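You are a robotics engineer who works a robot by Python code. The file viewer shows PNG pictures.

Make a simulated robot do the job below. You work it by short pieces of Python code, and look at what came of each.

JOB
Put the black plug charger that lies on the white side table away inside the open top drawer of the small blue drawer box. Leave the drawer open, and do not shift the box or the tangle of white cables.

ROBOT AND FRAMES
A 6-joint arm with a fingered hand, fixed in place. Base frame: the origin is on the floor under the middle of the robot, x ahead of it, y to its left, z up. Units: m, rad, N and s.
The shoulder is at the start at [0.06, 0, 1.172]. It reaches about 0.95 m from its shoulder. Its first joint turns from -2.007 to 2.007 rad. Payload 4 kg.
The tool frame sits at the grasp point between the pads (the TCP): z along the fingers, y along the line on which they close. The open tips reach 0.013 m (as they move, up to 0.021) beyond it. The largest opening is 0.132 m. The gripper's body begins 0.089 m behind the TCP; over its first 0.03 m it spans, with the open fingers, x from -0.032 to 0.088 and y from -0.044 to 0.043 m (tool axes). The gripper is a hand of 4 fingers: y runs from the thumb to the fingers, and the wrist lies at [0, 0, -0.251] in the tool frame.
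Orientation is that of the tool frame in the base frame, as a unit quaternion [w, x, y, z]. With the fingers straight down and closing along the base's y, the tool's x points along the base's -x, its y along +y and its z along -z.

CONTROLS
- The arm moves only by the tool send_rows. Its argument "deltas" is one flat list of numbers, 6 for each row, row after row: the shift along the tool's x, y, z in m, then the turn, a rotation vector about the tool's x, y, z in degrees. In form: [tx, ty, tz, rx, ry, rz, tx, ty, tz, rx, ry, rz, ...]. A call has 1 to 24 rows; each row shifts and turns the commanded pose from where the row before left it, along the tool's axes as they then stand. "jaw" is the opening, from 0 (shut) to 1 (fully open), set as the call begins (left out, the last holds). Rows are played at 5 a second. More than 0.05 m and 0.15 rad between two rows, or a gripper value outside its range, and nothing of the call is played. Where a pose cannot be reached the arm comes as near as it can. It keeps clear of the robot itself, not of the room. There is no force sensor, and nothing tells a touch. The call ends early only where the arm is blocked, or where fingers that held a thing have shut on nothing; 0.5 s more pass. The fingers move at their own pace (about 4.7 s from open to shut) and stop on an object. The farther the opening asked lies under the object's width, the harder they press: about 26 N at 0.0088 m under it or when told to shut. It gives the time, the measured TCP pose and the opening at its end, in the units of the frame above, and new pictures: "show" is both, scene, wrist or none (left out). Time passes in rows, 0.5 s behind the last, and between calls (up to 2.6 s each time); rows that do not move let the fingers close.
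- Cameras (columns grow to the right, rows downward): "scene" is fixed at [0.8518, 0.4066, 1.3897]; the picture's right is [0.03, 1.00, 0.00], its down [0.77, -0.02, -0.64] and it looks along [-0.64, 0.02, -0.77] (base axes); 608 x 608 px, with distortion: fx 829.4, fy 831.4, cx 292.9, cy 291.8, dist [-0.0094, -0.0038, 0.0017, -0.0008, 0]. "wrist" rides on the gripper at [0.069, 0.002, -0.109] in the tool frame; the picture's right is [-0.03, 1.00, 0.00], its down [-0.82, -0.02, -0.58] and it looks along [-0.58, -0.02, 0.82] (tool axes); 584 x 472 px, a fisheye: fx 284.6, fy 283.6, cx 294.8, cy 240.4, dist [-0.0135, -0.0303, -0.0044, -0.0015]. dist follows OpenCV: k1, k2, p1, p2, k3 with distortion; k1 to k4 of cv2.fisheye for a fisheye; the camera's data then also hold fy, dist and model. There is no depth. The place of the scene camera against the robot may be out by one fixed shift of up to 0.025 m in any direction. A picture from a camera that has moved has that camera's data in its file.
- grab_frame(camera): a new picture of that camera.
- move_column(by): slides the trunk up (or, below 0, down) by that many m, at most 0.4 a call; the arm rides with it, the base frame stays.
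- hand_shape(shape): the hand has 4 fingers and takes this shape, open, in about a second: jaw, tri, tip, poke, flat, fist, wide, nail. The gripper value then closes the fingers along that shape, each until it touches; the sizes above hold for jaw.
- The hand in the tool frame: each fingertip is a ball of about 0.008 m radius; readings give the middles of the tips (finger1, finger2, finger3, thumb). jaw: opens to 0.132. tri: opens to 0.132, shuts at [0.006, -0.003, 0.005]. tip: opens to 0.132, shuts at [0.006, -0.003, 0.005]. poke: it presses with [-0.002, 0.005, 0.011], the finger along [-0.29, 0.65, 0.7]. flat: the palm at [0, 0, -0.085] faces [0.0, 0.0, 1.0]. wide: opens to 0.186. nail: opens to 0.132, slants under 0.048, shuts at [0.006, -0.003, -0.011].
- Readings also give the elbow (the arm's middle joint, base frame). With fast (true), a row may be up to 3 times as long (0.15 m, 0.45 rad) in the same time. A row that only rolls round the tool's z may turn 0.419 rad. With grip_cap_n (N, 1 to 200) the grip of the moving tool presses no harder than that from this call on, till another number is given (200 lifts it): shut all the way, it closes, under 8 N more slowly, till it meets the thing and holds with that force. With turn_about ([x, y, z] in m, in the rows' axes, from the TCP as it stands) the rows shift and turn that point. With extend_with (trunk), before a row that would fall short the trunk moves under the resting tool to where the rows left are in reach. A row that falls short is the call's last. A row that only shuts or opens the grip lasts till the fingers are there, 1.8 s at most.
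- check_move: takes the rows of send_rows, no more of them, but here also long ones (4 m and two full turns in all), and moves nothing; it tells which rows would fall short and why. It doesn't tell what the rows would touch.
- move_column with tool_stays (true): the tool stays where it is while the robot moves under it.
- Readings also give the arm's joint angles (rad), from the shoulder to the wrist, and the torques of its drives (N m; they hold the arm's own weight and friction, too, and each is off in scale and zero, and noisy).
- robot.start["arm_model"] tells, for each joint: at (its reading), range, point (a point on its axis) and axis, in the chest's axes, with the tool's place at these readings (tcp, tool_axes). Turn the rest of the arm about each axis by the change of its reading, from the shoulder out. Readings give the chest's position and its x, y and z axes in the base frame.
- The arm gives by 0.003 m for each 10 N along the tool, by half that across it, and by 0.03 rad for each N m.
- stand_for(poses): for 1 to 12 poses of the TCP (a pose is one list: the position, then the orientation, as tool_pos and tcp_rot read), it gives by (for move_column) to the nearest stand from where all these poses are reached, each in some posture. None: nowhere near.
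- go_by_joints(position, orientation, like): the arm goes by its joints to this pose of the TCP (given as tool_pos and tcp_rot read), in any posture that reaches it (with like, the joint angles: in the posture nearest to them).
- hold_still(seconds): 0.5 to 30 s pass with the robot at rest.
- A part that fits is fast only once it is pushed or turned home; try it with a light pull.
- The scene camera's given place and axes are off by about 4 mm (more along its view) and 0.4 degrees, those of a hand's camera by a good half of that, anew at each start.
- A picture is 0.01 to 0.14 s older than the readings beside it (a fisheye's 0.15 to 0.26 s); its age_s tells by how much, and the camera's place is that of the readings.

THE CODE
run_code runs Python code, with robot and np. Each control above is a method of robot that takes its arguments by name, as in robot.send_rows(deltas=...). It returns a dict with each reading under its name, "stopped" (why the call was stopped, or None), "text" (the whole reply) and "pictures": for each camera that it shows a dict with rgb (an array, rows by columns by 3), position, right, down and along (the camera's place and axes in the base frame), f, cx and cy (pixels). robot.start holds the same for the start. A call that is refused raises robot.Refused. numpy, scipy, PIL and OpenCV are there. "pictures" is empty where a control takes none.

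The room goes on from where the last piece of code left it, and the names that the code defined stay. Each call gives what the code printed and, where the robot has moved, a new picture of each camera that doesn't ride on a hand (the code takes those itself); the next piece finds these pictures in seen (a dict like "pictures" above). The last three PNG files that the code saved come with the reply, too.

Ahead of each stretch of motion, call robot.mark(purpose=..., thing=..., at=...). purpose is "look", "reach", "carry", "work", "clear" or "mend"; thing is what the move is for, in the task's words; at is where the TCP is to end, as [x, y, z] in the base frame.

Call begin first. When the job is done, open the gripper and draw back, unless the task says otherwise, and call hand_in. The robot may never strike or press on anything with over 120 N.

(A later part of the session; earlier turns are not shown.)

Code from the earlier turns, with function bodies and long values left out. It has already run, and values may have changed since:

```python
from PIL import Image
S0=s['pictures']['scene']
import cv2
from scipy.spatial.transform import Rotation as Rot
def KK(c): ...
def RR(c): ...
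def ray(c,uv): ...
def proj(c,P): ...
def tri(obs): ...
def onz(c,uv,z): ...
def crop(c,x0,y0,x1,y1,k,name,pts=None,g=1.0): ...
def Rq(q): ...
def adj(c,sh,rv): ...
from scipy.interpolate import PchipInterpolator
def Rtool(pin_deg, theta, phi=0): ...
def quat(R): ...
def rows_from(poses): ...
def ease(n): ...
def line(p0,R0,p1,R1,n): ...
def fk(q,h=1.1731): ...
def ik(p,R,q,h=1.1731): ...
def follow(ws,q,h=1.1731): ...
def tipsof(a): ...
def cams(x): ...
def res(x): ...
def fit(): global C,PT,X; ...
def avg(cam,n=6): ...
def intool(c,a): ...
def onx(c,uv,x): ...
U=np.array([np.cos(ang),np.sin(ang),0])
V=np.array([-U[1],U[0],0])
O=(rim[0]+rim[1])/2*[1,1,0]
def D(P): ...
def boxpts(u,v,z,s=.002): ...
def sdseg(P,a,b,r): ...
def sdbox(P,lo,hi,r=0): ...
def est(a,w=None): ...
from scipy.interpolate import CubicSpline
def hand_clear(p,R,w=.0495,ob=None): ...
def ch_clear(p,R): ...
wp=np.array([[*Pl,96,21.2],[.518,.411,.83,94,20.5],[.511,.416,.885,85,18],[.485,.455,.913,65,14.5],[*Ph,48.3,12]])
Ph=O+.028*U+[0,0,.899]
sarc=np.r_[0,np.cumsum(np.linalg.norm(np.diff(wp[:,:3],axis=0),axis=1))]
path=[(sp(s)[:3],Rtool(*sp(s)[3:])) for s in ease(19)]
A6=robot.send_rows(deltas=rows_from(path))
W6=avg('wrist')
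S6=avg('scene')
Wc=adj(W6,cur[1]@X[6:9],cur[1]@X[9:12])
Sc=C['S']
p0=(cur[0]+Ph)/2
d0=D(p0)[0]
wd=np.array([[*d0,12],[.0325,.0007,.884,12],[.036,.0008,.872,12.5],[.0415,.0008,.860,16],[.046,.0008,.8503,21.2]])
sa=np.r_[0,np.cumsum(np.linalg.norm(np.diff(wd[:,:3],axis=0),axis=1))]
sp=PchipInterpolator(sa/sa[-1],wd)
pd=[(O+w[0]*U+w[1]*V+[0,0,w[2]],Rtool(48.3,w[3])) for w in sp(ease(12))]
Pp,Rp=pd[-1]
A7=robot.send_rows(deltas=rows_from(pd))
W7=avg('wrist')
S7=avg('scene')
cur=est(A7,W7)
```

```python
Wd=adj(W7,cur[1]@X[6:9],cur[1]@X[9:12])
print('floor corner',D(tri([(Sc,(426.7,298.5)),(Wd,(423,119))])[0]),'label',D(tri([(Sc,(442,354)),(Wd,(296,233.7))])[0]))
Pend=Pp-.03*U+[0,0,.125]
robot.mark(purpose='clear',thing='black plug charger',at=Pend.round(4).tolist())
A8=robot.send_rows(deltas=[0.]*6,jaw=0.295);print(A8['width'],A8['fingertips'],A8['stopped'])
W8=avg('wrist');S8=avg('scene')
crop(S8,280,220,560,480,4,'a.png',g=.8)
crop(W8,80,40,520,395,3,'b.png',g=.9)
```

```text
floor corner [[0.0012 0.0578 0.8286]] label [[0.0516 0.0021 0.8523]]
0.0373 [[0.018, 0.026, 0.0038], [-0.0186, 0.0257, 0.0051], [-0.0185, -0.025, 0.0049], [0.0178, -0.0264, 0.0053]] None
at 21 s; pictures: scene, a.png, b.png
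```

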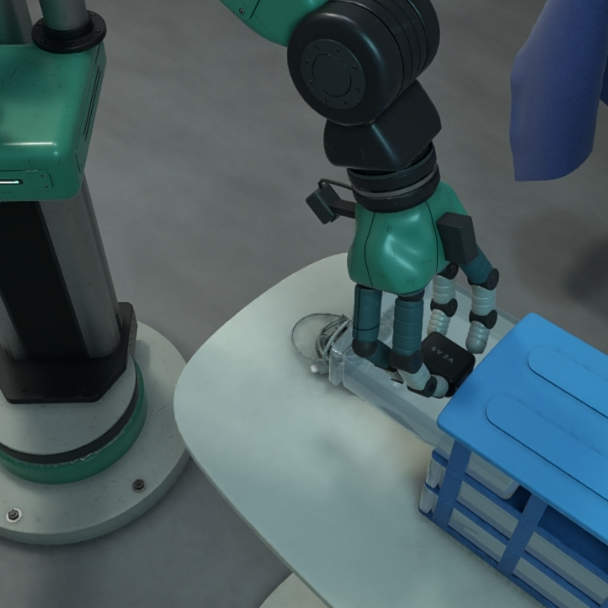

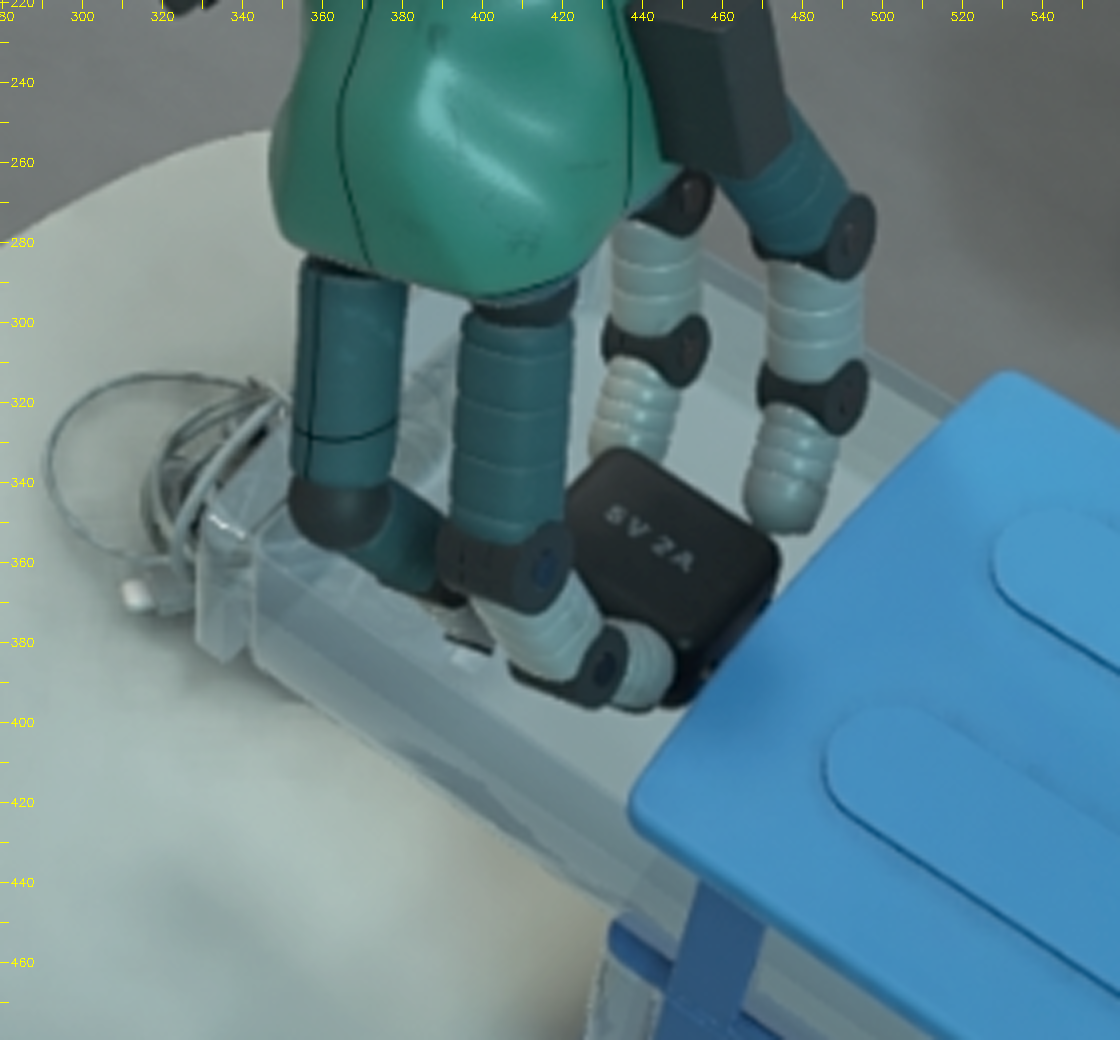

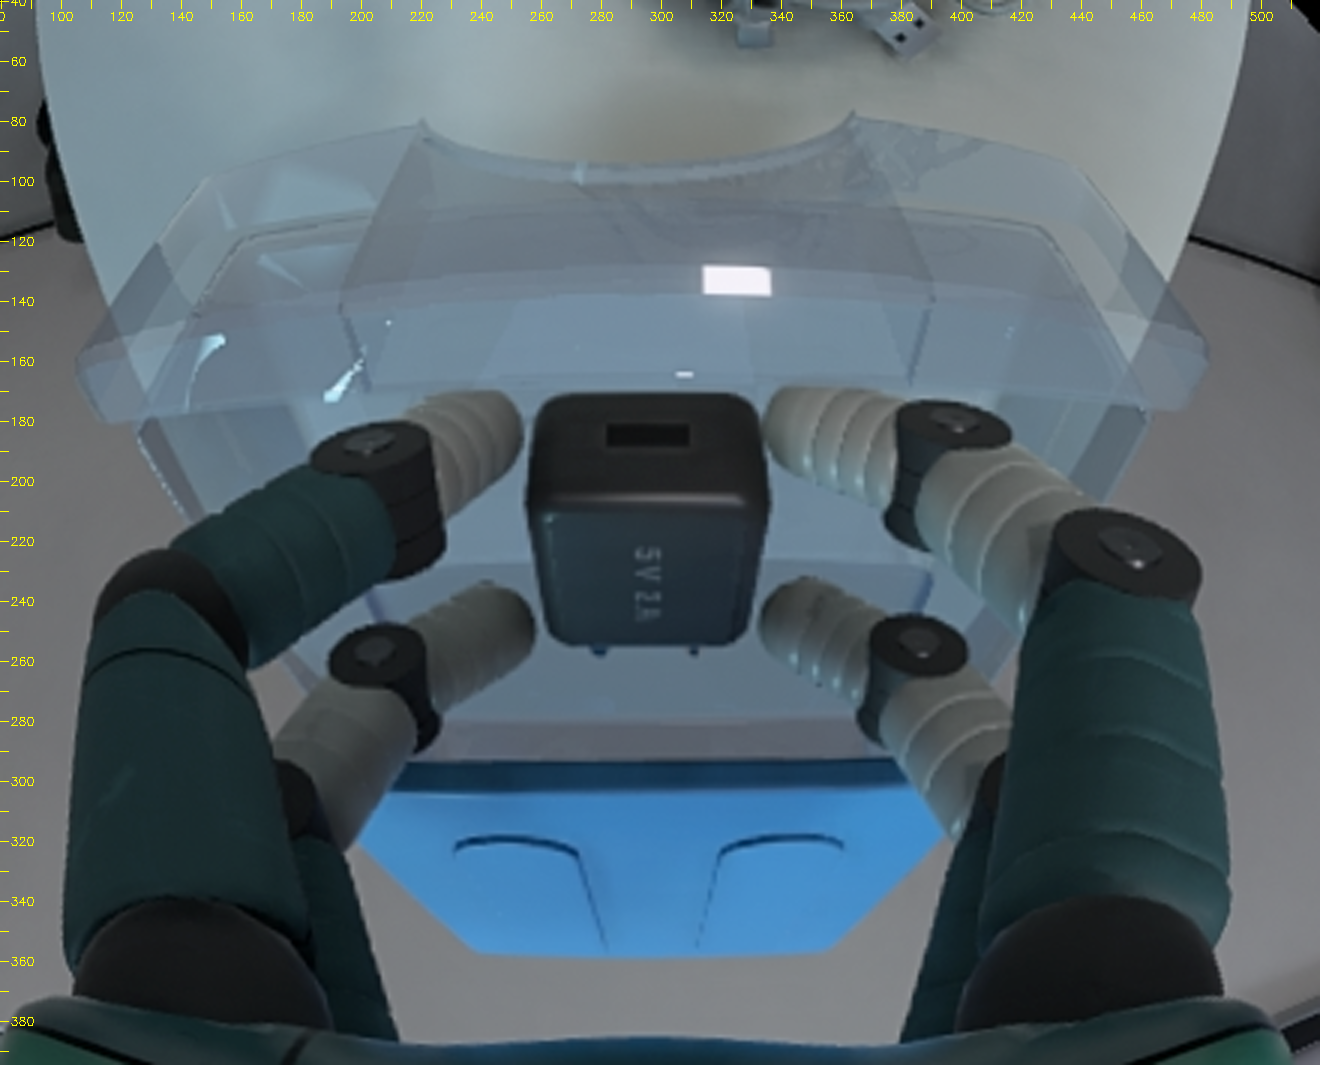

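```python
Pu=Pp-.004*U+[0,0,.06];Pend=Pp-.07*U+[0,0,.15]
ra=rows_from(line(Pp,Rp,Pu,Rp,6));rb=rows_from(line(Pu,Rp,Pend,Rp,10))
ck=robot.check_move(deltas=ra+rb)['text'];print(ck);assert 'every row is in reach' in ck
robot.mark(purpose='clear',thing='black plug charger',at=Pend.round(4).tolist())
a=robot.send_rows(deltas=ra);print(a['tool_pos'],a['stopped']);assert a['stopped'] is None and a['tool_pos'][2]>.9
A9=robot.send_rows(deltas=rb,jaw=1.0);print(A9['text'])
W9=avg('wrist');S9=avg('scene')
Image.fromarray(W9['rgb']).resize((1168,944),Image.BICUBIC).save('w9.png')
Image.fromarray(np.hstack([S0['rgb'][230:,270:],S9['rgb'][230:,270:]])).resize((1352,756),Image.BICUBIC).save('cmp.png')
g=lambda c,b:cv2.cvtColor(c['rgb'],cv2.COLOR_RGB2GRAY)[b[1]:b[3],b[0]:b[2]].astype(np.float32)
for n,b in{'box':(420,440,600,600),'cables+drawer front':(285,305,385,395)}.items(): print(n,cv2.phaseCorrelate(g(S0,b),g(S9,b),cv2.createHanningWindow((b[2]-b[0],b[3]-b[1]),cv2.CV_32F)))
```

```text
every row is in reach
fingertips at the last pose, as now bent (base frame): [[0.383, 0.479, 0.99], [0.406, 0.505, 1.002], [0.445, 0.47, 1.002], [0.422, 0.445, 0.989]]
[0.4593, 0.5215, 0.9108] None
time_s: 25.4
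tool_pos: [0.4131, 0.4739, 0.9995]
tcp_rot: [0.168, -0.4, 0.898, 0.072]
width: 0.1318
shape: jaw
fingertips: [[0.0184, 0.0741, 0.0046], [-0.0182, 0.0739, 0.0057], [-0.0177, -0.0741, 0.0044], [0.0181, -0.0736, 0.0041]]
joint angles: [-0.951, 0.436, 0.0, 1.309, -0.056, 1.033, -1.438]
joint torques: [1.14, -17.79, -0.64, -5.2, 0.1, -0.58, -0.07]
elbow: [0.1744, 0.1604, 1.2502]
joints allow a turn about the tool's z of: [4.363, -1.571]
trunk travel left (down, up): [-0.619, 0.371]
chest position: [-0.0001, -0.0002, 0.9127]
chest axes: [[1.0, 0.0, 0.0], [0.0, 1.0, 0.0], [0.0, 0.0, 1.0]]
box ((0.019659592517925262, 0.07010591718444914), 0.9653576474719577)
cables+drawer front ((0.029568187889445596, -0.09227182935676126), 0.9156058364444308)
at 25 s; pictures: scene, w9.png, cmp.png
```

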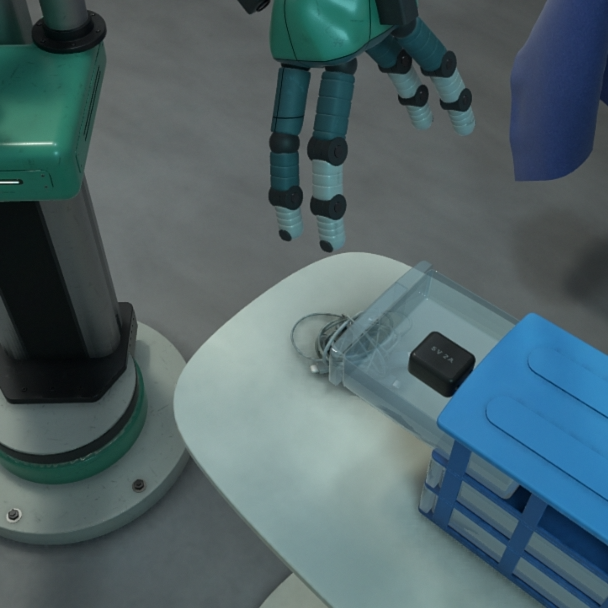

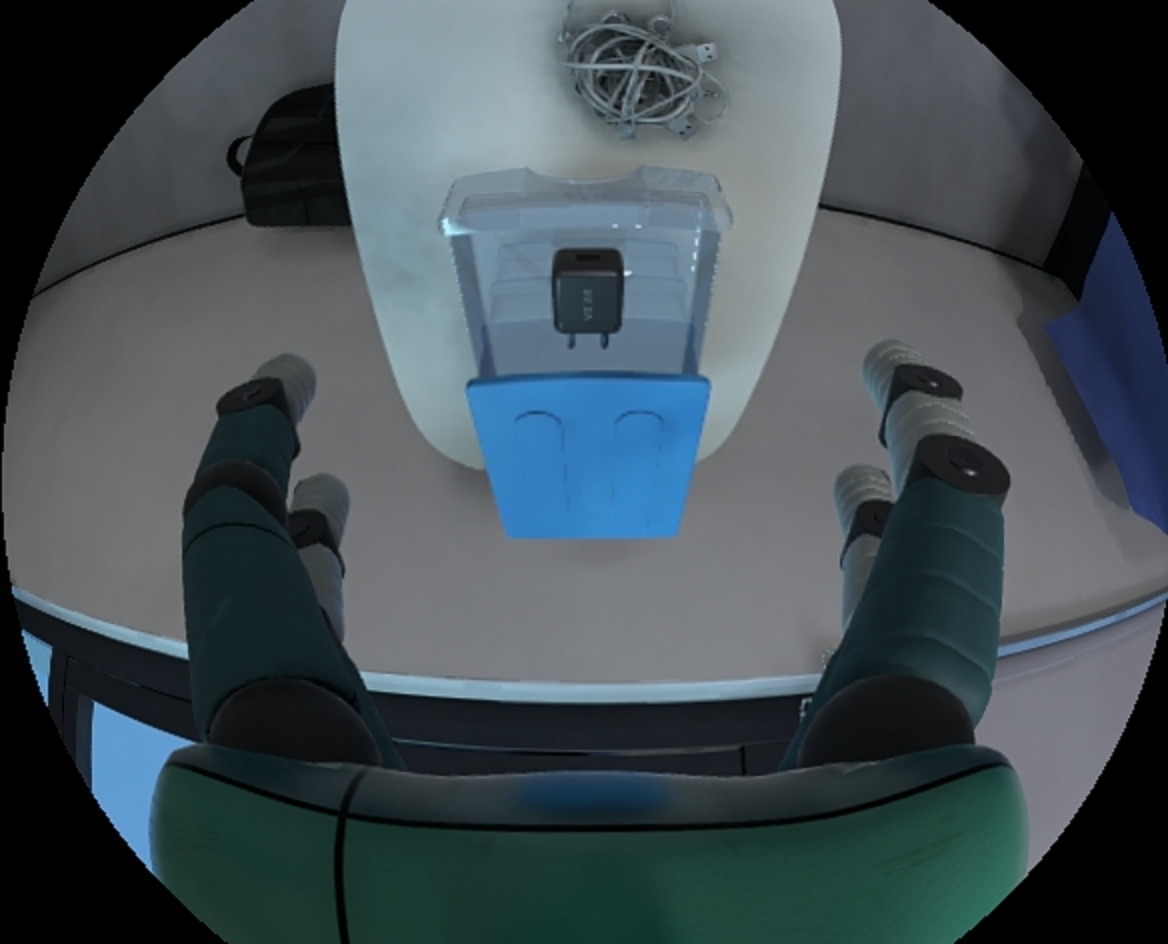

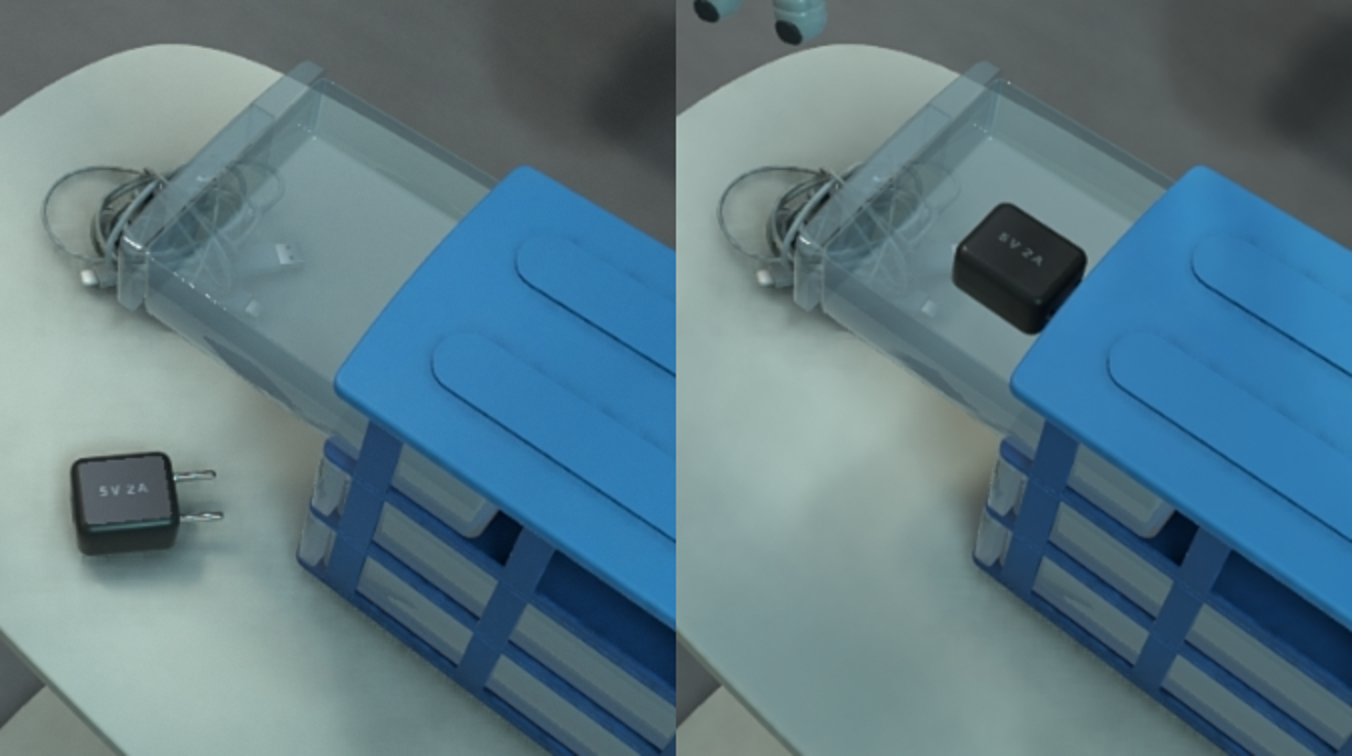

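Request:
hand_in()

```text
Handed in.
```

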